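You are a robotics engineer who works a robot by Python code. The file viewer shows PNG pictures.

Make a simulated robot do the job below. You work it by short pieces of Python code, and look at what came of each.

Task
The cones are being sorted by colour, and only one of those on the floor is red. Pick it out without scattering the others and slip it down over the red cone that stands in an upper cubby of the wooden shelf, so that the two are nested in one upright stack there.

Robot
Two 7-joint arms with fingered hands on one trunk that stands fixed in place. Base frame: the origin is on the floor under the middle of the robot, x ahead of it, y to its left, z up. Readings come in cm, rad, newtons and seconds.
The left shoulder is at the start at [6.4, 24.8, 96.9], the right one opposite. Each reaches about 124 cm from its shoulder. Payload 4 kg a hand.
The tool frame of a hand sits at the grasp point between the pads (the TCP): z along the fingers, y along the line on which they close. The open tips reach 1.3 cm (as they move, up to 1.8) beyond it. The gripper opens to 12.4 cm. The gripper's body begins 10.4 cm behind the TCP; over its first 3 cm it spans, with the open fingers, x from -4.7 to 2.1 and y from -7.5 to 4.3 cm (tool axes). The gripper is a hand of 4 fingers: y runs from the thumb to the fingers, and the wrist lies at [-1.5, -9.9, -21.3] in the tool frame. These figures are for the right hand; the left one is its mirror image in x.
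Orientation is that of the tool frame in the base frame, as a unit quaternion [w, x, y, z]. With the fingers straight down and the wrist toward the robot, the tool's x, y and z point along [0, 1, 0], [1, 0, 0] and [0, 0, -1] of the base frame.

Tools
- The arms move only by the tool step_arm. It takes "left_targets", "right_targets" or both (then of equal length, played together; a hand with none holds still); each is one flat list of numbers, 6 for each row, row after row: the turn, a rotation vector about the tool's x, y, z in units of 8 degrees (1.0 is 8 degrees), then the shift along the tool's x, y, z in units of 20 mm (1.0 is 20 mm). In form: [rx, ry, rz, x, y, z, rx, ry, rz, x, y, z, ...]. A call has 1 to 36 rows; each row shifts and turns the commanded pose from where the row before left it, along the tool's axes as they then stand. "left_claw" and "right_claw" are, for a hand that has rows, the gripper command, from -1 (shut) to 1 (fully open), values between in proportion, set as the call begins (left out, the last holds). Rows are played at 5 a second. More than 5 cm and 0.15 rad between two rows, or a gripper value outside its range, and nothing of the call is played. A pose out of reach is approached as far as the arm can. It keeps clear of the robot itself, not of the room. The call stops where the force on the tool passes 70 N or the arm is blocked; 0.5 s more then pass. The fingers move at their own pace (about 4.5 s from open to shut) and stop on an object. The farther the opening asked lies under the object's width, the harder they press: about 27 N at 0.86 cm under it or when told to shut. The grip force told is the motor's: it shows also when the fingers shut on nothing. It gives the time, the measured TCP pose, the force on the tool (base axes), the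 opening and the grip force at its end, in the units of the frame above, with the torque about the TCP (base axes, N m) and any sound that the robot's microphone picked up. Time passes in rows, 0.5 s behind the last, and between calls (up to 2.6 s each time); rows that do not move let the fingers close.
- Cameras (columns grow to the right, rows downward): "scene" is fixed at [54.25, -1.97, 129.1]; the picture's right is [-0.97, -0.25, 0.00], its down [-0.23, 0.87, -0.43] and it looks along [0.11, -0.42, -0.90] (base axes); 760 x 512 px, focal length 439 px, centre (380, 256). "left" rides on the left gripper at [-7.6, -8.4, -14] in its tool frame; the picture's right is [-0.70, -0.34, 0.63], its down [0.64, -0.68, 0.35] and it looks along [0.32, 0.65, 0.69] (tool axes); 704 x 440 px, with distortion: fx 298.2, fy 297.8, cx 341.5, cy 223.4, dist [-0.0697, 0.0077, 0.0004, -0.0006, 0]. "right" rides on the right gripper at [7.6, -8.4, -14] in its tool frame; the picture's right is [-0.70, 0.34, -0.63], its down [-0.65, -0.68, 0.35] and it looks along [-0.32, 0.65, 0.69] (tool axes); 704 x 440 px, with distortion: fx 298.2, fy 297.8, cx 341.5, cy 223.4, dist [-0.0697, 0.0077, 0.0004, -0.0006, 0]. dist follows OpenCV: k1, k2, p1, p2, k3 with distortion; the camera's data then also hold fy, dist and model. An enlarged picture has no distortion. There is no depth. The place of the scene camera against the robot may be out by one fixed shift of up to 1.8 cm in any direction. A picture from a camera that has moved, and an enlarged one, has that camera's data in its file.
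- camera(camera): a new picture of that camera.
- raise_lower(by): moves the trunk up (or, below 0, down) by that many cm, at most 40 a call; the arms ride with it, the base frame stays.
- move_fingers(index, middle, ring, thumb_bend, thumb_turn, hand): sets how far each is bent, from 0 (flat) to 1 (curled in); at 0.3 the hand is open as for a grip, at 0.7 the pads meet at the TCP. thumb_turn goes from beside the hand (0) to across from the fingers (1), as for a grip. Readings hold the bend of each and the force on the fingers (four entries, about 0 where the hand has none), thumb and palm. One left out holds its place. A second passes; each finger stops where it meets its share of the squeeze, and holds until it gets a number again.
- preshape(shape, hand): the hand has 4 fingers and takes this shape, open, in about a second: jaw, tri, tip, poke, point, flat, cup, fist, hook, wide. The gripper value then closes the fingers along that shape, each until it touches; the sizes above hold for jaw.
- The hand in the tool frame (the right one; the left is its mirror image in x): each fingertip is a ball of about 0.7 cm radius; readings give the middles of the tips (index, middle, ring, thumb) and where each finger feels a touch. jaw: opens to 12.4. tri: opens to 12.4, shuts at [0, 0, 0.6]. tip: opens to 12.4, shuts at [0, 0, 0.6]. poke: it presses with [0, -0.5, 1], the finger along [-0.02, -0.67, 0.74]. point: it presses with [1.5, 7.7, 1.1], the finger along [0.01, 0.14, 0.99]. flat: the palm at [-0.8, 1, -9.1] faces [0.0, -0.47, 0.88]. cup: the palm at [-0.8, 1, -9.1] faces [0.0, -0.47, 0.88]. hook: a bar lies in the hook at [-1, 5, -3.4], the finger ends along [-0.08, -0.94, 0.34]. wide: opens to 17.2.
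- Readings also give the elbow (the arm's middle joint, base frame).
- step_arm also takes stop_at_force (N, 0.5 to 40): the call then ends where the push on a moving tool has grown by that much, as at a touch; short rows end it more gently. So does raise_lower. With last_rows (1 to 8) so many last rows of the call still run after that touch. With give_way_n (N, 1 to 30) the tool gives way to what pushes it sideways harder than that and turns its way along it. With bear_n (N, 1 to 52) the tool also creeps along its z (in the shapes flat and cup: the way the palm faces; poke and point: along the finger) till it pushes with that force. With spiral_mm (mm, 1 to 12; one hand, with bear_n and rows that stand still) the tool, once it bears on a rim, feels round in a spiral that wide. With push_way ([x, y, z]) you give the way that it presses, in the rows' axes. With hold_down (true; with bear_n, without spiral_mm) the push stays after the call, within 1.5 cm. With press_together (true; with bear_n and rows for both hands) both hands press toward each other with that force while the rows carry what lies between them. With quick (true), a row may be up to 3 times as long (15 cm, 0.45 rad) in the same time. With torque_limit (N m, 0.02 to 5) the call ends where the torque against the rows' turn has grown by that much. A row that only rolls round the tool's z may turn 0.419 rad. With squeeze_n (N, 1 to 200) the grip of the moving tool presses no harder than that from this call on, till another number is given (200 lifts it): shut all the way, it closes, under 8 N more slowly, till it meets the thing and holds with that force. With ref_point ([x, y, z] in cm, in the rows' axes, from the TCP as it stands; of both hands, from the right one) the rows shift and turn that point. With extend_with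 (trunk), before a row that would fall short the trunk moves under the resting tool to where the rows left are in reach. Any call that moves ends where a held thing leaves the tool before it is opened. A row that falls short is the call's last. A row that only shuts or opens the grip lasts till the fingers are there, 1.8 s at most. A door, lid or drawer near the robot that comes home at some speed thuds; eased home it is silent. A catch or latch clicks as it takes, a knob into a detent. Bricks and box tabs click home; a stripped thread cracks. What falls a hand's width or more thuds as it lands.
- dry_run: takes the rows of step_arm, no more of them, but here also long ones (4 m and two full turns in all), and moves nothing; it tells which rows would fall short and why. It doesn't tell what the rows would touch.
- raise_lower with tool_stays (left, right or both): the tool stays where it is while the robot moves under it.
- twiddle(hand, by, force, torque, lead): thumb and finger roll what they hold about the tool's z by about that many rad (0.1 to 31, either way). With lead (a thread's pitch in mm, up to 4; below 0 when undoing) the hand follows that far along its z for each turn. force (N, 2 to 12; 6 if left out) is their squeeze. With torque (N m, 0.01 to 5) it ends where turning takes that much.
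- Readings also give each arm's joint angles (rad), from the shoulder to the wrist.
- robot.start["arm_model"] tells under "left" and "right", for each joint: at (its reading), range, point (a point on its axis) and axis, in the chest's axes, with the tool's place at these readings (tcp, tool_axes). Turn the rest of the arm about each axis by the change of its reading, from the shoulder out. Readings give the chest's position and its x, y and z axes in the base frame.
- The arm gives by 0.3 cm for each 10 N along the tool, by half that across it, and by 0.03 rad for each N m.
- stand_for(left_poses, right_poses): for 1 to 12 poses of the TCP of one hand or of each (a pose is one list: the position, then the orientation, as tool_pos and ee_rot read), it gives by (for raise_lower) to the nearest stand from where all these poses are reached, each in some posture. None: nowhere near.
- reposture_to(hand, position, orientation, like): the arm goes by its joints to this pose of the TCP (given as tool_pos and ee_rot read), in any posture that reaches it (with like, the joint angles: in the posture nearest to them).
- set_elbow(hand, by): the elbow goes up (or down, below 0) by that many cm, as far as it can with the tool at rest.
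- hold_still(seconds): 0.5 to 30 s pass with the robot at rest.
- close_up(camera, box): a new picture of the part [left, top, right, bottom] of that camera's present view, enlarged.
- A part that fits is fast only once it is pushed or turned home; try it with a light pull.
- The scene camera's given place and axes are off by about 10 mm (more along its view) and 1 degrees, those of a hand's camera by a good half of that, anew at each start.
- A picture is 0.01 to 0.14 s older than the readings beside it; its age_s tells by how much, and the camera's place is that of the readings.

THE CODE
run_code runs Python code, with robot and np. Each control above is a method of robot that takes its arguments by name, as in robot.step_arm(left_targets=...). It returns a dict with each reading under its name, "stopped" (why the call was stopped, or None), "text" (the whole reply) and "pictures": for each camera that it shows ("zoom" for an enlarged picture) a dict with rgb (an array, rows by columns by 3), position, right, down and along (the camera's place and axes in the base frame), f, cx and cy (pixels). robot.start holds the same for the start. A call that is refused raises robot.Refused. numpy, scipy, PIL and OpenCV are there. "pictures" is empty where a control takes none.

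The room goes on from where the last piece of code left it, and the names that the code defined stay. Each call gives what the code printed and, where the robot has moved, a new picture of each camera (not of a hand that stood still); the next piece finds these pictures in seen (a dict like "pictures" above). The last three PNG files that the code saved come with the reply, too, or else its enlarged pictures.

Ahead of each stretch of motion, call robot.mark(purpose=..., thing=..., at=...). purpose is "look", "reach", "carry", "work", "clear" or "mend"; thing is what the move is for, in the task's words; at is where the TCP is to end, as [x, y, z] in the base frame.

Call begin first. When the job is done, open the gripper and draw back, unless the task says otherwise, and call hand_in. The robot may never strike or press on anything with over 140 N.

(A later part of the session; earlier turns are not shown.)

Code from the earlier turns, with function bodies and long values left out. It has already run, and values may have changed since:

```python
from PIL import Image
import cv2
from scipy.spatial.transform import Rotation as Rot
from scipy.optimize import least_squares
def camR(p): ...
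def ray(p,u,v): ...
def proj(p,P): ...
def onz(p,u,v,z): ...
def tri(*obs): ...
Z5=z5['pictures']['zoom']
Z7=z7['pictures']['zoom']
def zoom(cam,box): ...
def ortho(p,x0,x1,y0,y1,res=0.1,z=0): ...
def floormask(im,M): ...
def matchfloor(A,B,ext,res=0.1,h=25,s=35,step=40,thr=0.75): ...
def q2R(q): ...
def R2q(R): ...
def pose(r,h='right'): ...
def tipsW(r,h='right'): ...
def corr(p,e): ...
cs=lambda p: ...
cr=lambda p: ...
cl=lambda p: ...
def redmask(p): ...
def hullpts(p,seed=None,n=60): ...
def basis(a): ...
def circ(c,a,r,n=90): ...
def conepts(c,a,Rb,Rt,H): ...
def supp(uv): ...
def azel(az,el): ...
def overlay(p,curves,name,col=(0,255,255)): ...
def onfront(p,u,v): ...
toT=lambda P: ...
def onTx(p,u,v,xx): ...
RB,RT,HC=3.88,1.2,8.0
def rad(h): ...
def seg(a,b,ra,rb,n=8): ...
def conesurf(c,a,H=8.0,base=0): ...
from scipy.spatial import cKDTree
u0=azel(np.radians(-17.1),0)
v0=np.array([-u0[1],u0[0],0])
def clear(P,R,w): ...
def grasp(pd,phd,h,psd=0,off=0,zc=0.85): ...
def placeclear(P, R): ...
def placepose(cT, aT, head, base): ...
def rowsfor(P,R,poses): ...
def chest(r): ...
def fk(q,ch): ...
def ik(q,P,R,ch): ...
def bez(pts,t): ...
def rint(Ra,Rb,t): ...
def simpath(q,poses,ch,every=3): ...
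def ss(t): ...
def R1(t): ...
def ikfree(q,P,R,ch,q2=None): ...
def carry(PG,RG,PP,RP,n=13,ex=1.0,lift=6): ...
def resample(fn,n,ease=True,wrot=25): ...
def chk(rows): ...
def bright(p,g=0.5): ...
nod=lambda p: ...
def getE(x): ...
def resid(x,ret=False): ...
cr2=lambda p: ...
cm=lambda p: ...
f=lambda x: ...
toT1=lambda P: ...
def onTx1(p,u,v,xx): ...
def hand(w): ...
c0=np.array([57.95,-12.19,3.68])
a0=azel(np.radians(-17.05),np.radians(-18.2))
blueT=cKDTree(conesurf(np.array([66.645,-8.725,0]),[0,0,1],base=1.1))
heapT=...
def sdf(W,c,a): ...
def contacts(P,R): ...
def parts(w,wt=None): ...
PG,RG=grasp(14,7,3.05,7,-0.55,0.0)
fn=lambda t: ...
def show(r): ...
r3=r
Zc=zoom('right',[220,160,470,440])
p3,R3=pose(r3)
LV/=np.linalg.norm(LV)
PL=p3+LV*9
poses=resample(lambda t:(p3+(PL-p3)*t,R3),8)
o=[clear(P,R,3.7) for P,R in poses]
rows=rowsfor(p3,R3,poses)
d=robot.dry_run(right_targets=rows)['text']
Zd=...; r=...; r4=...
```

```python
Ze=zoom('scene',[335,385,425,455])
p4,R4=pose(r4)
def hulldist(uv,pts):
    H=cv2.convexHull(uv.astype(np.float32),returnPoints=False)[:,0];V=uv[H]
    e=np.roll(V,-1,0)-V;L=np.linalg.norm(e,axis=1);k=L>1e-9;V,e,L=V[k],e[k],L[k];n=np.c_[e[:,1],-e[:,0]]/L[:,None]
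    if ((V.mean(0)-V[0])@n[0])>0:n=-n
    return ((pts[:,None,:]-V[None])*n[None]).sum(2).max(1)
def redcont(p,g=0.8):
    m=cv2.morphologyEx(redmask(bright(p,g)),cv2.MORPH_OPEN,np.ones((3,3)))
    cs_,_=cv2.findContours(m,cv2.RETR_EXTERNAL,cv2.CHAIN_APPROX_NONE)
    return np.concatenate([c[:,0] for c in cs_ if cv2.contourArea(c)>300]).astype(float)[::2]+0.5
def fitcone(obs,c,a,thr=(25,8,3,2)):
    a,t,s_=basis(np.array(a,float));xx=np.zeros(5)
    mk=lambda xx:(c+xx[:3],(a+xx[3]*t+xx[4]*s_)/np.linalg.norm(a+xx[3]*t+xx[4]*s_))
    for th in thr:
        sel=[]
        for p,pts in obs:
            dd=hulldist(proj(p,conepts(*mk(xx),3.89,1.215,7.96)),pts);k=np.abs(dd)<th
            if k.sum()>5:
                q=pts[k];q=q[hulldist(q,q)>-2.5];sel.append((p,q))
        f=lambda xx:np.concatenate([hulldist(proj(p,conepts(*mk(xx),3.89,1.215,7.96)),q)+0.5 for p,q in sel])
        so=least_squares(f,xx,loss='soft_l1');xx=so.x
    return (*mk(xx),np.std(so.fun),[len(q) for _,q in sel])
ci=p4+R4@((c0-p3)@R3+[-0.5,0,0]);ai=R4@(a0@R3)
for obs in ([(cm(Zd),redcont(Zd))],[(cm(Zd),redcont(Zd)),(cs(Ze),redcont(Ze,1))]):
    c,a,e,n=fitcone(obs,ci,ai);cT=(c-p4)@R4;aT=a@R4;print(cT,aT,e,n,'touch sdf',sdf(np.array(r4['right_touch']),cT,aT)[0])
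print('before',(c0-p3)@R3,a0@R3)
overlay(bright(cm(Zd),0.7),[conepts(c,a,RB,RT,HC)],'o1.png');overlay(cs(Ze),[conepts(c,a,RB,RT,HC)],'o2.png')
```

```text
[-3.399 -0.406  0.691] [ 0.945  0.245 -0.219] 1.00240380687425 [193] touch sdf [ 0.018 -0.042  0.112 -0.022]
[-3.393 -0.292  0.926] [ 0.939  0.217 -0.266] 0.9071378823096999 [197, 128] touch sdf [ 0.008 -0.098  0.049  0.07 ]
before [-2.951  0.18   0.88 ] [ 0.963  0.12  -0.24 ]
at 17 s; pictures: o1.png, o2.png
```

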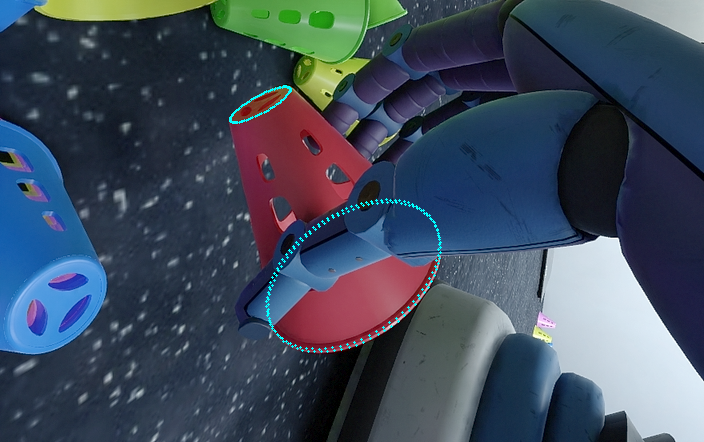

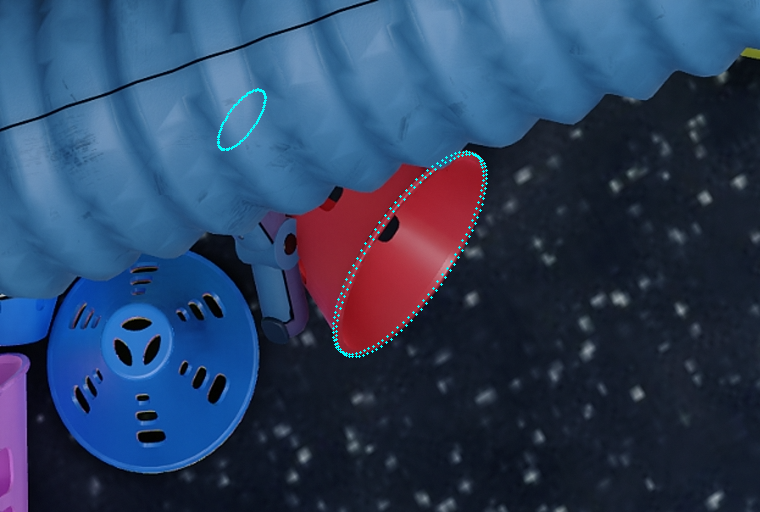

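```python
TB=np.array([90.61,-51.78,39.82])
A=onz(cs(Z5),286,457,39.82);B=onz(cs(Z5),586,304,39.82);su=(A-B)/np.linalg.norm(A-B);sn=np.array([su[1],-su[0],0]);Wd=np.linalg.norm(A-B);print(A,B,Wd)
boxes=[((-100,0,38.1),(140,39,39.85)),((-100,0,77),(140,39,81)),((-1.7,0,0),(0,39,77)),((Wd,0,0),(Wd+1.7,39,77)),((-41,0,0),(-39.3,39,77))]
def shelfd(W):
    L=np.c_[(W-B)@su,(W-B)@sn,W[:,2]]
    return np.min([np.linalg.norm(np.maximum(0,np.maximum(np.array(lo)-L,L-np.array(hi))),axis=1) for lo,hi in boxes],0)
tgT=cKDTree(conesurf(TB,[0,0,1]))
def pathcheck(poses,q,ch,w=3.7,cone=True,every=4):
    s=np.concatenate(list(hand(w)[0].values()))
    if cone: cp=conepts(cT,aT,RB,RT,HC)[::4];s=np.r_[s,np.c_[cp,np.zeros(len(cp))]]
    out=[]
    for i,(P,R) in enumerate(poses):
        W=P+s[:,:3]@R.T;q,e=ik(q,P,R,ch);pts=fk(q,ch)[2];fa=seg(pts[3],pts[5],6,5,20)
        out.append([(shelfd(W)-s[:,3]).min(),(shelfd(fa[:,:3])-fa[:,3]).min(),(tgT.query(W)[0]-s[:,3]).min(),(blueT.query(W)[0]-s[:,3]).min(),(heapT.query(W)[0]-s[:,3]).min()])
        if i%every==0 or i==len(poses)-1: print(i,P.round(1),q.round(2),round(e,3),np.round(out[-1],1))
    print('min shelf/forearm/target/blue/heap',np.min(out,0));return np.min(out,0)
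HEAD=-18
PP,RP=placepose(cT,aT,HEAD,TB+[0,0,0.6]);PO=PP+[0,0,9.2]
fn=lambda t:(bez([p4,p4+LV*16+[2,0,0],PO-sn*32+[1,1,4],PO-sn*12+[0,0,3.5],PO],t),rint(R4,RP,1-(1-min(1,t/0.85))**1.8))
poses=resample(fn,30)
pathcheck(poses+[(PP,RP)],r4['right_joint angles'],chest(r4))
rows=rowsfor(p4,R4,poses);print(chk(rows),PP)
print(robot.dry_run(right_targets=rowsfor(p4,R4,poses+[(PP,RP),(PP-[0,0,0.5],RP)]))['text'])
```

```text
[ 94.905 -25.682  39.82 ] [ 68.283 -52.453  39.82 ] 37.755372882830514
0 [ 61.3 -14.6  11.8] [ 0.77  0.16 -0.82  0.89  0.41 -1.88  2.1 ] 0.0 [21.  22.7 36.6  4.1  4. ]
4 [ 62.1 -15.7  16.3] [ 0.7   0.26 -0.85  1.21  0.3  -1.92  2.27] 0.0 [22.5 25.9 37.7  7.3  7.3]
8 [ 63.9 -18.6  25.3] [ 0.65  0.4  -0.91  1.57  0.08 -1.96  2.49] 0.0 [23.3 30.8 34.8 14.1 14. ]
12 [ 66.6 -22.6  34.9] [ 0.67  0.51 -0.97  1.77 -0.16 -1.99  2.63] 0.0 [18.2 29.8 29.8 23.8 21.3]
16 [ 70.6 -28.   44.2] [ 0.72  0.62 -1.01  1.87 -0.37 -1.97  2.72] 0.0 [13.1 25.1 24.1 35.1 30.9]
20 [ 76.5 -35.6  51.6] [ 0.78  0.72 -1.01  1.84 -0.52 -1.85  2.82] 0.0 [ 8.1 20.9 15.9 44.1 39.3]
24 [ 85.1 -45.4  54.5] [ 0.85  0.77 -0.98  1.65 -0.57 -1.64  2.94] 0.0 [ 7.  13.2  4.5 44.6 42.4]
28 [ 90.4 -51.   53.2] [ 0.9   0.76 -0.96  1.47 -0.55 -1.49  2.98] 0.0 [ 6.8  7.4  2.9 45.8 41.2]
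30 [ 90.8 -51.3  43.9] [ 0.75  0.59 -0.75  1.28 -0.77 -1.33  3.  ] 0.001 [ 0.6  5.3 -0.7 37.9 31.9]
min shelf/forearm/target/blue/heap [ 0.57   5.323 -0.749  4.077  4.048]
(30, np.float64(0.10614649889465017), np.float64(3.4568915447336312)) [ 90.761 -51.326  43.917]
every row is in reach
right fingertips at the last pose, as now bent (base frame): [[90.6, -54.5, 45.0], [90.0, -54.8, 43.4], [89.0, -55.1, 42.0], [92.1, -47.8, 42.5]]
at 17 s; pictures: scene
```

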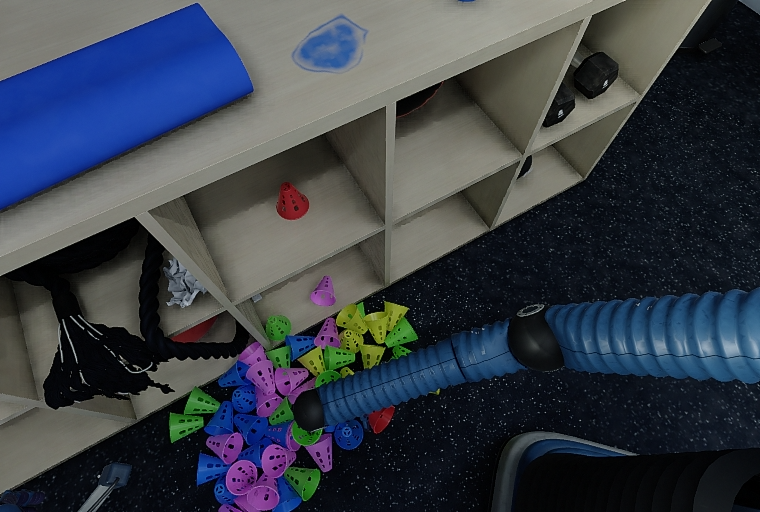

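```python
HEAD=-16
PP,RP=placepose(cT,aT,HEAD,TB+[0,0,0.6]);PO=PP+[0,0,9.2]
fn=lambda t:(bez([p4,p4+LV*15+[3,0,0],PO-sn*31+[1.5,1,3],PO-sn*12+[0,0,3.5],PO],t),rint(R4,RP,1-(1-min(1,t/0.85))**2.0))
poses=resample(fn,32)
mn=pathcheck(poses,r4['right_joint angles'],chest(r4),every=8)
rows=rowsfor(p4,R4,poses);print(chk(rows))
d=robot.dry_run(right_targets=rowsfor(p4,R4,poses+[(PP,RP),(PP-[0,0,0.5],RP)]))['text'];print(d)
if d.startswith('every') and mn.min()>1.5:
    robot.mark(purpose='carry',thing='red cone',at=[float(v) for v in PP])
    r=robot.step_arm(right_targets=rows);r5=r;show(r)
    print(PO,pose(r)[0],Rot.from_matrix(RP.T@pose(r)[1]).as_rotvec())
    Zg=zoom('right',[220,160,500,440]);Zh2=zoom('scene',[220,125,370,235])
    p5,R5=pose(r5)
    cur=[conepts(p5+R5@cT,R5@aT,RB,RT,HC),conepts(TB,[0,0,1],RB,RT,HC)]
    overlay(bright(cm(Zg),0.7),cur,'o1.png');overlay(cs(Zh2),cur,'o2.png')
```

```text
0 [ 61.3 -14.5  11.7] [ 0.77  0.16 -0.83  0.89  0.41 -1.88  2.1 ] 0.0 [20.9 22.7 36.6  4.   4. ]
8 [ 64.  -17.9  23. ] [ 0.65  0.37 -0.91  1.51  0.09 -1.92  2.48] 0.0 [24.4 31.1 35.8 11.8 12. ]
16 [ 69.8 -26.1  40.4] [ 0.69  0.59 -1.02  1.83 -0.36 -1.93  2.73] 0.0 [14.  26.7 25.4 30.9 26.9]
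24 [ 81.5 -41.3  53.8] [ 0.8   0.77 -0.99  1.75 -0.59 -1.7   2.91] 0.0 [ 7.5 17.2  8.9 43.8 42. ]
31 [ 90.7 -51.3  53.1] [ 0.89  0.77 -0.96  1.47 -0.55 -1.45  2.98] 0.0 [ 6.8  6.9  3.2 46.1 41.1]
min shelf/forearm/target/blue/heap [6.792 6.861 2.49  4.039 4.021]
(32, np.float64(0.10589534756075153), np.float64(3.3198244038716425))
every row is in reach
right fingertips at the last pose, as now bent (base frame): [[90.7, -54.5, 45.0], [90.1, -54.8, 43.4], [89.1, -55.1, 42.0], [92.0, -47.8, 42.5]]
stopped: None
time_s: 24.6
right_tool_pos: [90.44, -51.11, 53.24]
right_ee_rot: [0.151, 0.795, -0.021, 0.587]
right_ft_force: [0.7, -0.7, -0.4]
right_wrist_torque: [0.01, 0.0, -0.04]
right_finger_gap: 5.69
right_grip_force: 8.2
right_shape: jaw
right_bend: [0.53, 0.52, 0.51, 0.51, 1.0]
right_finger forces: [4.2, 2.8, 1.3, 0.0, 7.9, 0.1]
right_fingertips: [[0.83, 3.41, 0.51], [-0.88, 3.64, 0.48], [-2.53, 3.74, 0.0], [-0.03, -3.78, 0.64]]
right_touch: [[0.8, 2.92, 0.5], [-0.98, 2.99, 0.57], [-2.59, 3.18, 0.1], [0.02, -2.29, -0.7]]
right_joint angles: [0.672, 0.592, -0.527, 1.504, -0.785, -1.3, 2.754]
right_elbow: [26.59, -52.39, 57.3]
right joints allow a turn about the tool's z of: [4.189, -6.283]
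[ 90.745 -51.321  53.117] [ 90.44 -51.11  53.24] [0.001 0.001 0.001]
at 25 s; pictures: scene, right, o1.png, o2.png
```

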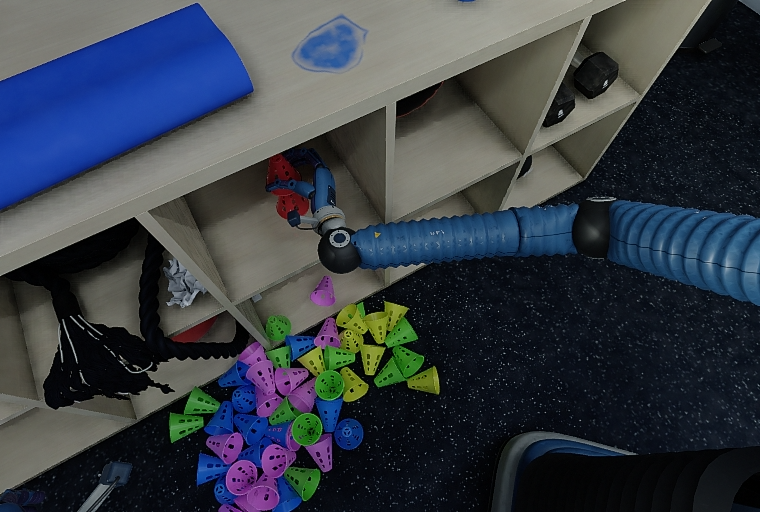

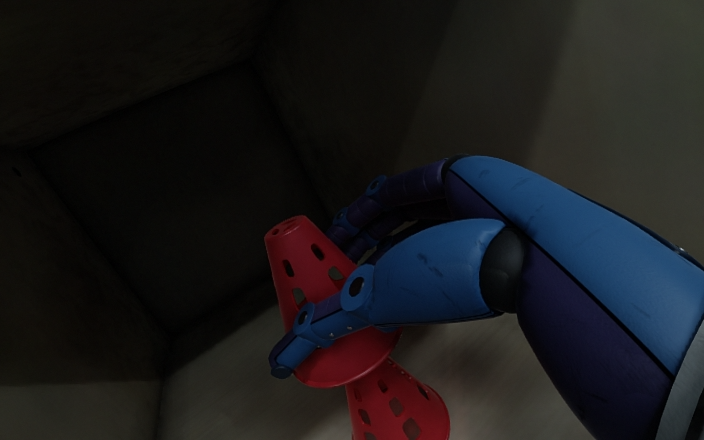

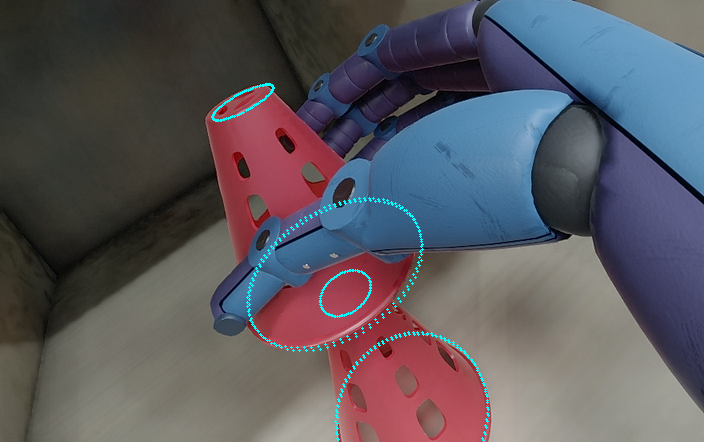

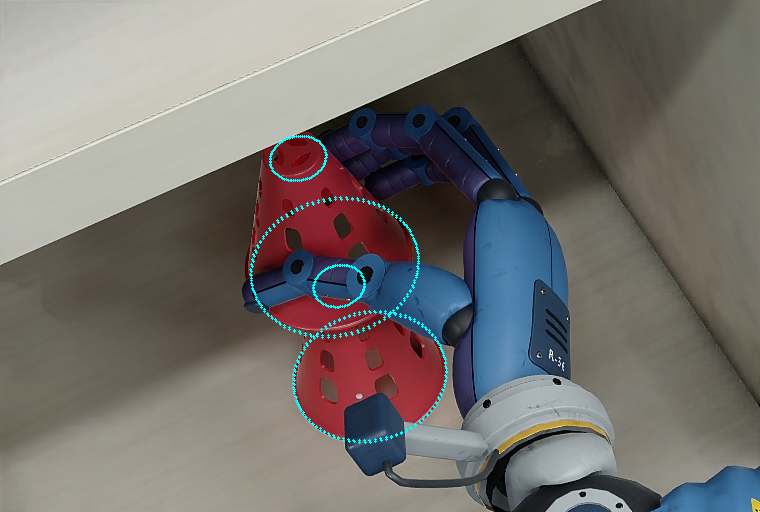

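```python
pg_=redcont(Zg);ph_=redcont(Zh2,1)
def near(p,pts,c,a,th): return pts[np.abs(hulldist(proj(p,conepts(c,a,3.89,1.215,7.96)),pts))<th]
cH,aH=p5+R5@cT,R5@aT
tg_r=near(cm(Zg),pg_[pg_[:,1]>352],TB,[0,0,1.],10);tg_r=tg_r[tg_r[:,1]<436]
tg_r=np.r_[tg_r,near(cm(Zg),pg_[(pg_[:,1]>315)&(pg_[:,0]>405)&(pg_[:,1]<=352)],TB,[0,0,1.],10)];tg_r=tg_r[hulldist(tg_r,tg_r)>-2.5]
he_r=near(cm(Zg),pg_[pg_[:,1]<356],cH,aH,10);he_r=he_r[~((he_r[:,1]>295)&(he_r[:,0]>322))];he_r=he_r[hulldist(he_r,he_r)>-2.5]
he_s=near(cs(Zh2),ph_[ph_[:,1]<330],cH,aH,10);he_s=he_s[~((he_s[:,1]>290)&(he_s[:,0]>300))];he_s=he_s[he_s[:,1]>150];he_s=he_s[hulldist(he_s,he_s)>-2.5]
tg_s=near(cs(Zh2),ph_[ph_[:,1]>338],TB,[0,0,1.],4)
a_,t_,s_=basis(aH)
def f(xx):
    pc=dict(cm(Zg));pc['position']=pc['position']+xx[5:8]
    c=cH+xx[:3];a=a_+xx[3]*t_+xx[4]*s_;a/=np.linalg.norm(a);H=conepts(c,a,3.89,1.215,7.96);T=conepts(TB,[0,0,1],3.89,1.215,7.96)
    tch=p5+xx[5:8]+np.array(r5['right_touch'])@R5.T
    return np.r_[hulldist(proj(pc,H),he_r)+.5,hulldist(proj(pc,T),tg_r)+.5,hulldist(proj(cs(Zh2),H),he_s)+.5,xx[5:8]/0.05,sdf(tch,c,a)[0]/0.03]
so=least_squares(f,np.zeros(8),loss='soft_l1');xx=so.x
cW=cH+xx[:3];aW=a_+xx[3]*t_+xx[4]*s_;aW/=np.linalg.norm(aW)
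print(xx,np.std(so.fun),[len(v) for v in (he_r,tg_r,he_s)],'offset base',cW-TB,'axis',aW,'target resid scene',np.abs(hulldist(proj(cs(Zh2),conepts(TB,[0,0,1],3.89,1.215,7.96)),tg_s)).mean())
pc=dict(cm(Zg));pc['position']=pc['position']+xx[5:8]
cur=[conepts(cW,aW,RB,RT,HC),conepts(TB,[0,0,1],RB,RT,HC)]
overlay(bright(pc,0.7),cur,'o1.png');overlay(cs(Zh2),cur,'o2.png')
p5c=p5+xx[5:8];print((cW-p5c)@R5,aW@R5,cT,aT)
```

```text
[ 0.176  0.08   0.308 -0.031 -0.024  0.005  0.019  0.275] 1.656398325011233 [194, 96, 124] offset base [-0.125  0.295 10.23 ] axis [ 0.023 -0.032  0.999] target resid scene 0.9141707688180467
[-3.3   -0.379  1.06 ] [ 0.942  0.241 -0.235] [-3.393 -0.292  0.926] [ 0.939  0.217 -0.266]
at 25 s; pictures: o1.png, o2.png
```

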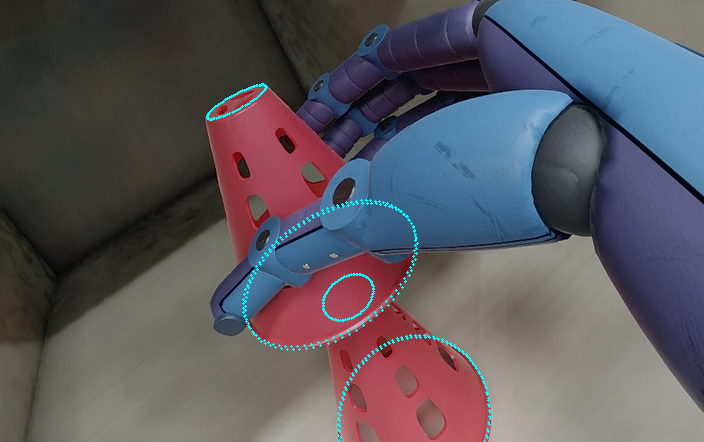

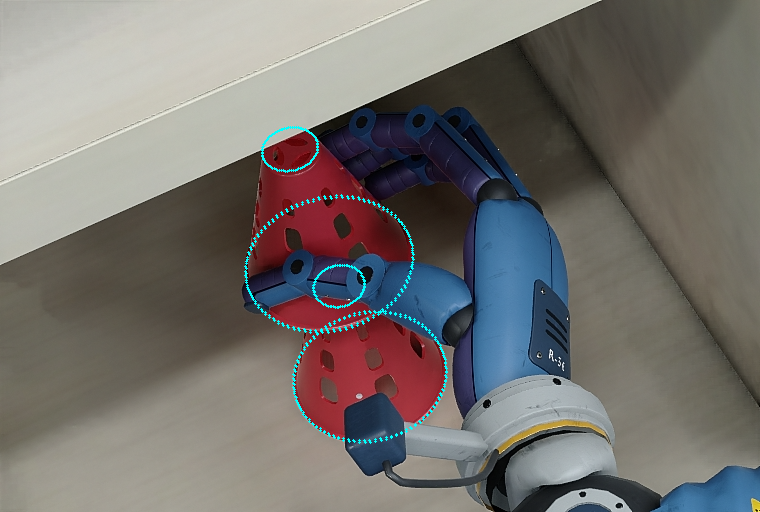

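```python
cT2,aT2=(cW-p5)@R5,aW@R5
dR=Rot.from_rotvec(0.85*np.cross(aW,[0,0,1.])).as_matrix();RN=dR@R5
midT=cT2+aT2*3.0
PN=TB+[0,0,0.45+3.0]-RN@midT
zs=np.cumsum([0.4,0.9,1.2,1.2,1.2,1.2,1.0,0.8,0.6,0.4,0.3,0.2,0.15,0.1,0.08,0.06]);zs/=zs[-1]
poses=[]
for t in zs:
    k=ss(t/0.5);P=p5+(PN-p5)*[k,k,t];poses.append((P,rint(R5,RN,k)))
rows=rowsfor(p5,R5,poses);d=robot.dry_run(right_targets=rows)['text'];print(d,PN)
if d.startswith('every'):
    robot.mark(purpose='carry',thing='red cone, down over the red cone in the upper cubby',at=[float(v) for v in PN])
    r=robot.step_arm(right_targets=rows,stop_at_force=3);r6=r;show(r)
    p6,R6=pose(r6)
    Zg=zoom('right',[220,160,500,440]);Zh2=zoom('scene',[235,150,365,245])
    cur=[conepts(TB+[0,0,0.55],[0,0,1],RB,RT,HC)[::3]]
    overlay(bright(cm(Zg),0.7),cur,'o1.png');overlay(cs(Zh2),cur,'o2.png');print(p6+R6@cT2-TB,R6@aT2)
```

```text
every row is in reach
right fingertips at the last pose, as now bent (base frame): [[90.7, -54.7, 45.0], [90.1, -55.2, 43.4], [89.2, -55.4, 42.0], [92.1, -48.0, 42.5]] [ 90.492 -51.305  43.447]
stopped: stopped in row 14 (right hand): the force on the tool changed by as much as was asked; the commanded pose now lies on the row's line, as far along as the tool got
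time_s: 29.6
right_tool_pos: [90.88, -51.46, 44.01]
right_ee_rot: [0.16, 0.789, -0.014, 0.593]
right_ft_force: [-0.2, -0.3, 2.0]
right_wrist_torque: [0.06, 0.03, 0.0]
right_finger_gap: 5.68
right_grip_force: 8.1
right_shape: jaw
right_bend: [0.53, 0.52, 0.51, 0.51, 1.0]
right_finger forces: [4.2, 3.2, 1.5, 0.1, 8.7, 0.0]
right_fingertips: [[0.83, 3.41, 0.51], [-0.88, 3.64, 0.48], [-2.53, 3.74, 0.0], [-0.03, -3.79, 0.63]]
right_touch: [[0.81, 2.87, 0.49], [-0.98, 2.97, 0.52], [-2.64, 3.28, 0.13], [0.08, -2.31, -0.72]]
right_joint angles: [0.667, 0.532, -0.578, 1.304, -0.915, -1.23, 2.937]
right_elbow: [26.93, -49.5, 55.99]
right joints allow a turn about the tool's z of: [4.189, -6.283]
stopped in row 14 (right hand): the force on the tool changed by as much as was asked; the commanded pose now lies on the row's line, as far along as the tool got
[ 0.361 -0.133  1.012] [ 0.009 -0.007  1.   ]
at 30 s; pictures: scene, right, o1.png, o2.png
```

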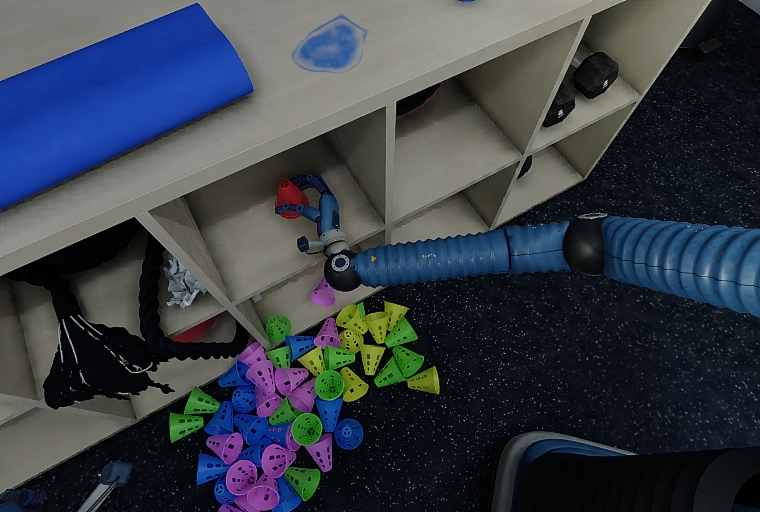

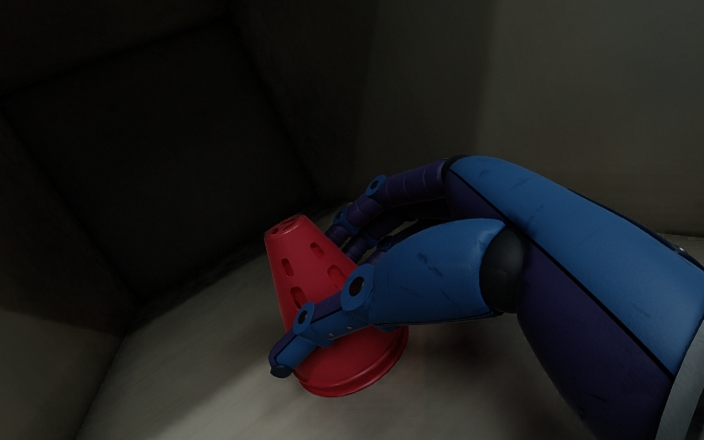

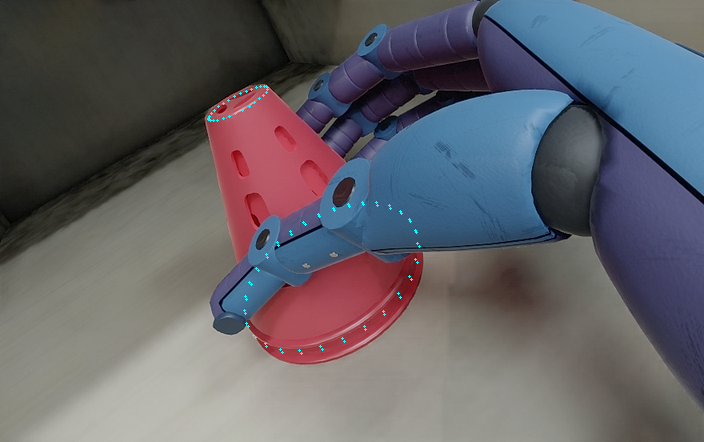

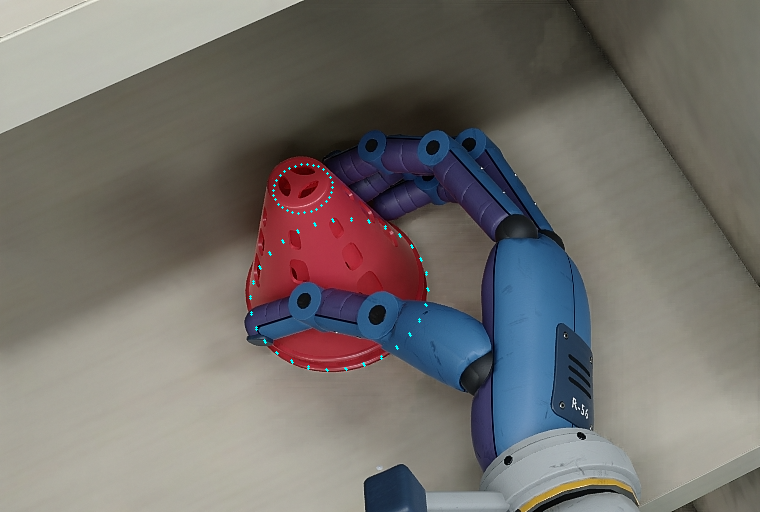

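```python
back=-azel(np.radians(HEAD),0)
PE=p6+back*10-sn*20+[0,0,9]
fn=lambda t:(bez([p6,p6+back*5+[0,0,5],p6+back*10-sn*5+[0,0,8],PE],t),R6)
poses=resample(fn,16)
mn=pathcheck([(p6,R6)]+poses,r6['right_joint angles'],chest(r6),w=5.8,cone=False,every=2)
rows=rowsfor(p6,R6,poses);d=robot.dry_run(right_targets=rows)['text'];print(d,chk(rows))
if d.startswith('every') and mn[2]>0.5:
    robot.mark(purpose='clear',thing='nested red cones',at=[float(v) for v in PE])
    r=robot.step_arm(right_targets=[0.0]*6,right_claw=0.62);print(r['right_finger_gap'],r['right_finger forces'],r['right_ft_force'])
    if r['right_finger_gap']>9.3 and max(r['right_finger forces'])<0.6:
        r=robot.step_arm(right_targets=rows);r7=r;show(r)
        Zk=zoom('scene',[240,160,350,240]);Image.fromarray(Zk['rgb']).save('o1.png')
```

```text
0 [ 90.9 -51.5  44. ] [ 0.67  0.53 -0.58  1.28 -0.91 -1.22  2.95] 0.0 [ 1.3  4.9  1.5 37.7 31.3]
2 [ 89.7 -51.1  45.2] [ 0.65  0.54 -0.57  1.34 -0.9  -1.24  2.92] 0.001 [ 2.7  6.5  2.5 38.4 32.4]
4 [ 86.3 -49.6  47.6] [ 0.59  0.58 -0.55  1.49 -0.88 -1.31  2.86] 0.0 [ 4.8 10.6  4.2 39.7 34.9]
6 [ 82.5 -47.4  49.5] [ 0.53  0.6  -0.55  1.62 -0.88 -1.38  2.82] 0.0 [ 3.7 14.7  7.5 40.5 37.2]
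8 [ 78.8 -44.8  50.8] [ 0.47  0.61 -0.55  1.74 -0.89 -1.45  2.78] 0.0 [ 2.8 18.4 11.4 41.2 39.3]
10 [ 75.1 -41.9  51.8] [ 0.42  0.61 -0.56  1.84 -0.92 -1.52  2.75] 0.0 [ 3.4 22.5 15.7 41.9 41.2]
12 [ 71.5 -38.8  52.5] [ 0.38  0.6  -0.58  1.92 -0.96 -1.58  2.73] 0.0 [ 5.9 26.8 20.  42.6 42.1]
14 [ 68.3 -35.8  52.9] [ 0.35  0.58 -0.61  1.98 -1.   -1.64  2.7 ] 0.0 [ 9.5 30.8 24.  43.4 42.5]
16 [ 67.1 -34.6  53. ] [ 0.33  0.57 -0.63  2.   -1.02 -1.66  2.69] 0.0 [11.  32.3 25.6 43.7 42.6]
min shelf/forearm/target/blue/heap [ 1.324  4.859  1.498 37.744 31.263]
every row is in reach
right fingertips at the last pose, as now bent (base frame): [[66.8, -37.8, 54.2], [66.3, -38.3, 52.6], [65.3, -38.5, 51.1], [68.2, -31.2, 51.7]] (16, np.float64(0.0), np.float64(2.390399491385905))
10.06 [0.1, 0.1, 0.0, 0.0, 0.1, 0.0] [0.2, 0.0, 0.2]
stopped: None
time_s: 35.5
right_tool_pos: [66.92, -34.73, 52.69]
right_ee_rot: [0.163, 0.786, -0.013, 0.596]
right_ft_force: [-0.8, -0.2, 0.8]
right_wrist_torque: [-0.01, -0.01, 0.01]
right_finger_gap: 10.06
right_grip_force: 0.1
right_shape: jaw
right_bend: [0.37, 0.38, 0.37, 0.38, 0.99]
right_finger forces: [0.1, 0.0, 0.0, 0.0, 0.0, 0.1]
right_fingertips: [[0.76, 5.67, 0.52], [-0.85, 5.7, 0.56], [-2.57, 5.84, 0.02], [-0.05, -5.81, 0.34]]
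right_joint angles: [0.312, 0.555, -0.604, 2.007, -1.058, -1.637, 2.684]
right_elbow: [11.57, -50.2, 51.84]
right joints allow a turn about the tool's z of: [1.222, -5.934]
at 35 s; pictures: scene, right, o1.png
```

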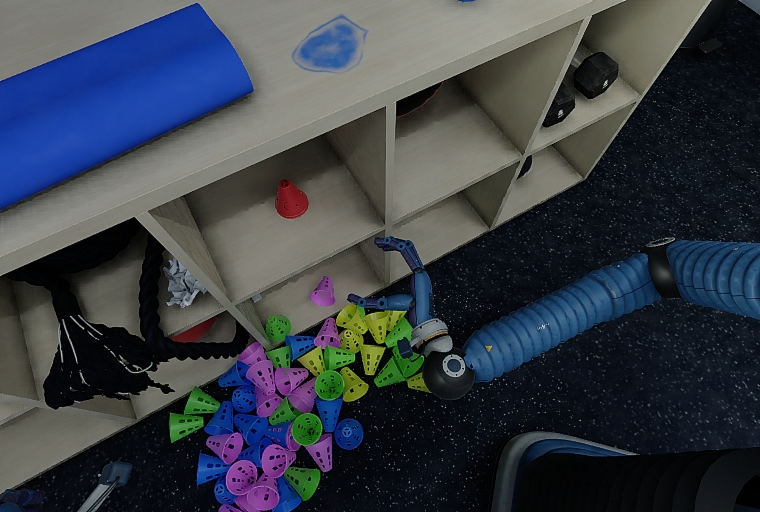

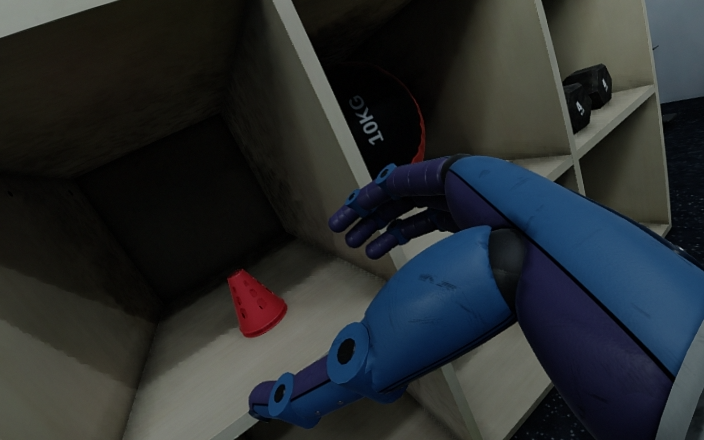

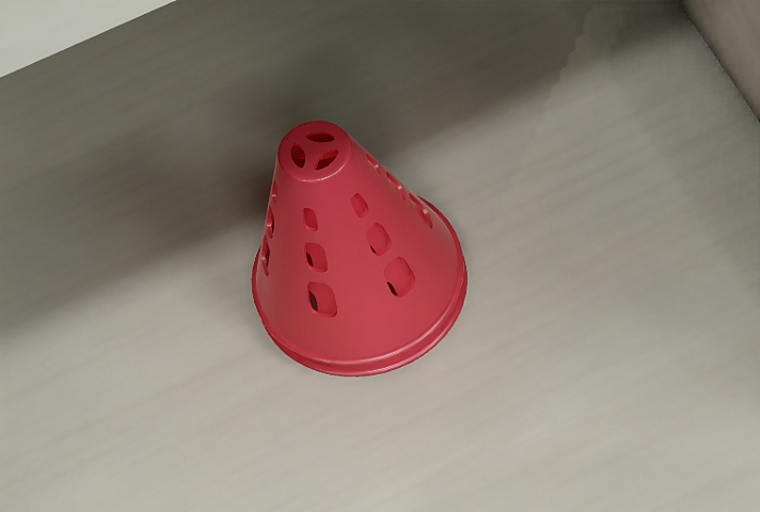

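```python
Zm=zoom('right',[195,260,325,345]);Zn=zoom('scene',[160,300,460,500]);Zl=zoom('left',[480,170,704,430])
ob=[(cs(Zk),supp(hullpts(Zk))),(cm(Zm),supp(hullpts(Zm)))]
def f(x):
    pts=np.r_[conepts(np.r_[x[:2],39.82],[0,0,1],3.88,1.22,7.95),conepts(np.r_[x[:2],39.82+x[2]],[0,0,1],3.88,1.22,7.95)]
    return np.r_[supp(proj(ob[0][0],pts))-ob[0][1],supp(proj(ob[1][0],pts)+x[3:5])-ob[1][1]]
s=least_squares(f,[90.7,-51.9,0.6,0,0],loss='soft_l1');print('stack xy, pitch',s.x,np.std(s.fun),'shift',s.x[:2]-TB[:2])
Image.fromarray(Zm['rgb']).save('o1.png');Image.fromarray(np.vstack([Z7['rgb'],Zn['rgb']])).save('o2.png')
```

```text
stack xy, pitch [ 90.865 -52.025   0.821   1.817   5.978] 0.5053114528422267 shift [ 0.255 -0.245]
at 35 s; pictures: o1.png, o2.png
```

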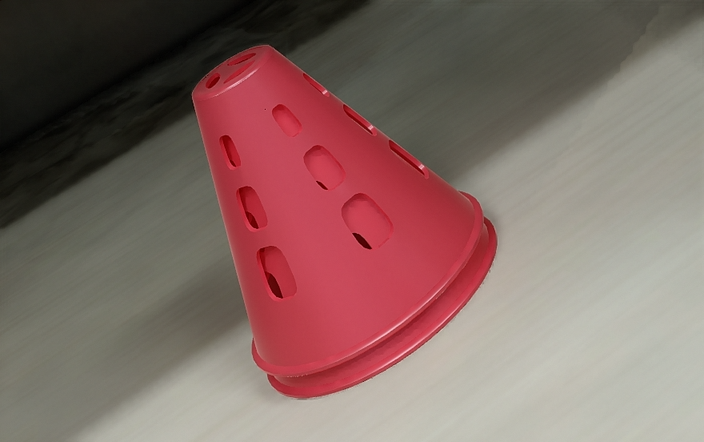

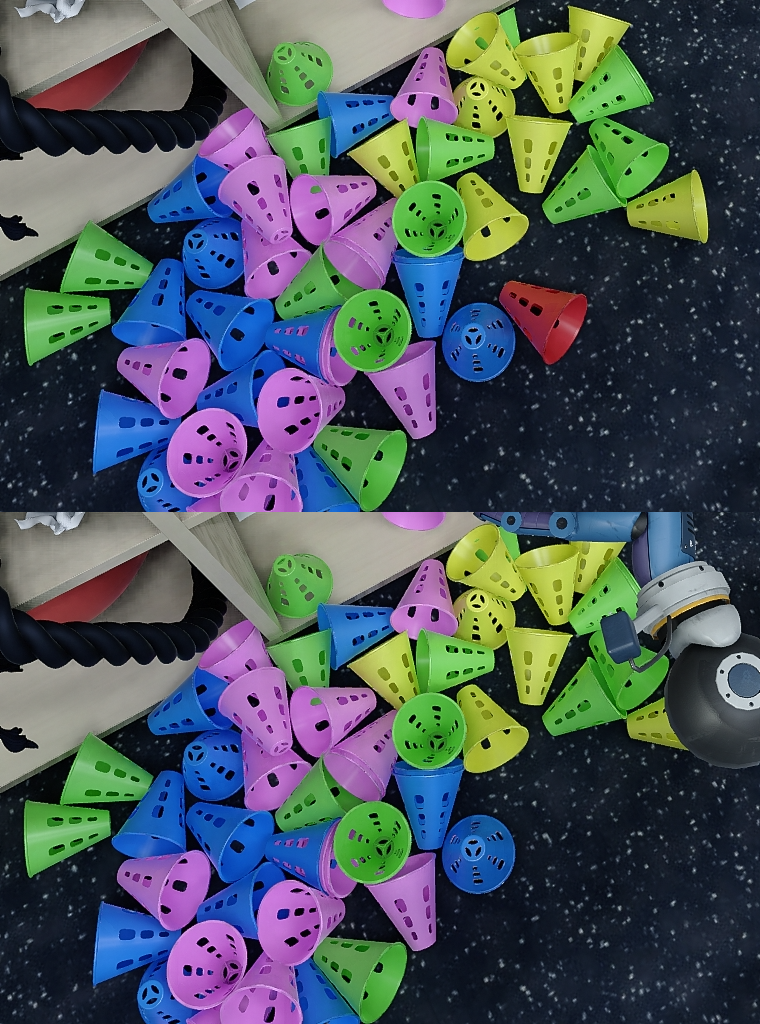

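Request:
hand_in()

```text
Handed in.
```

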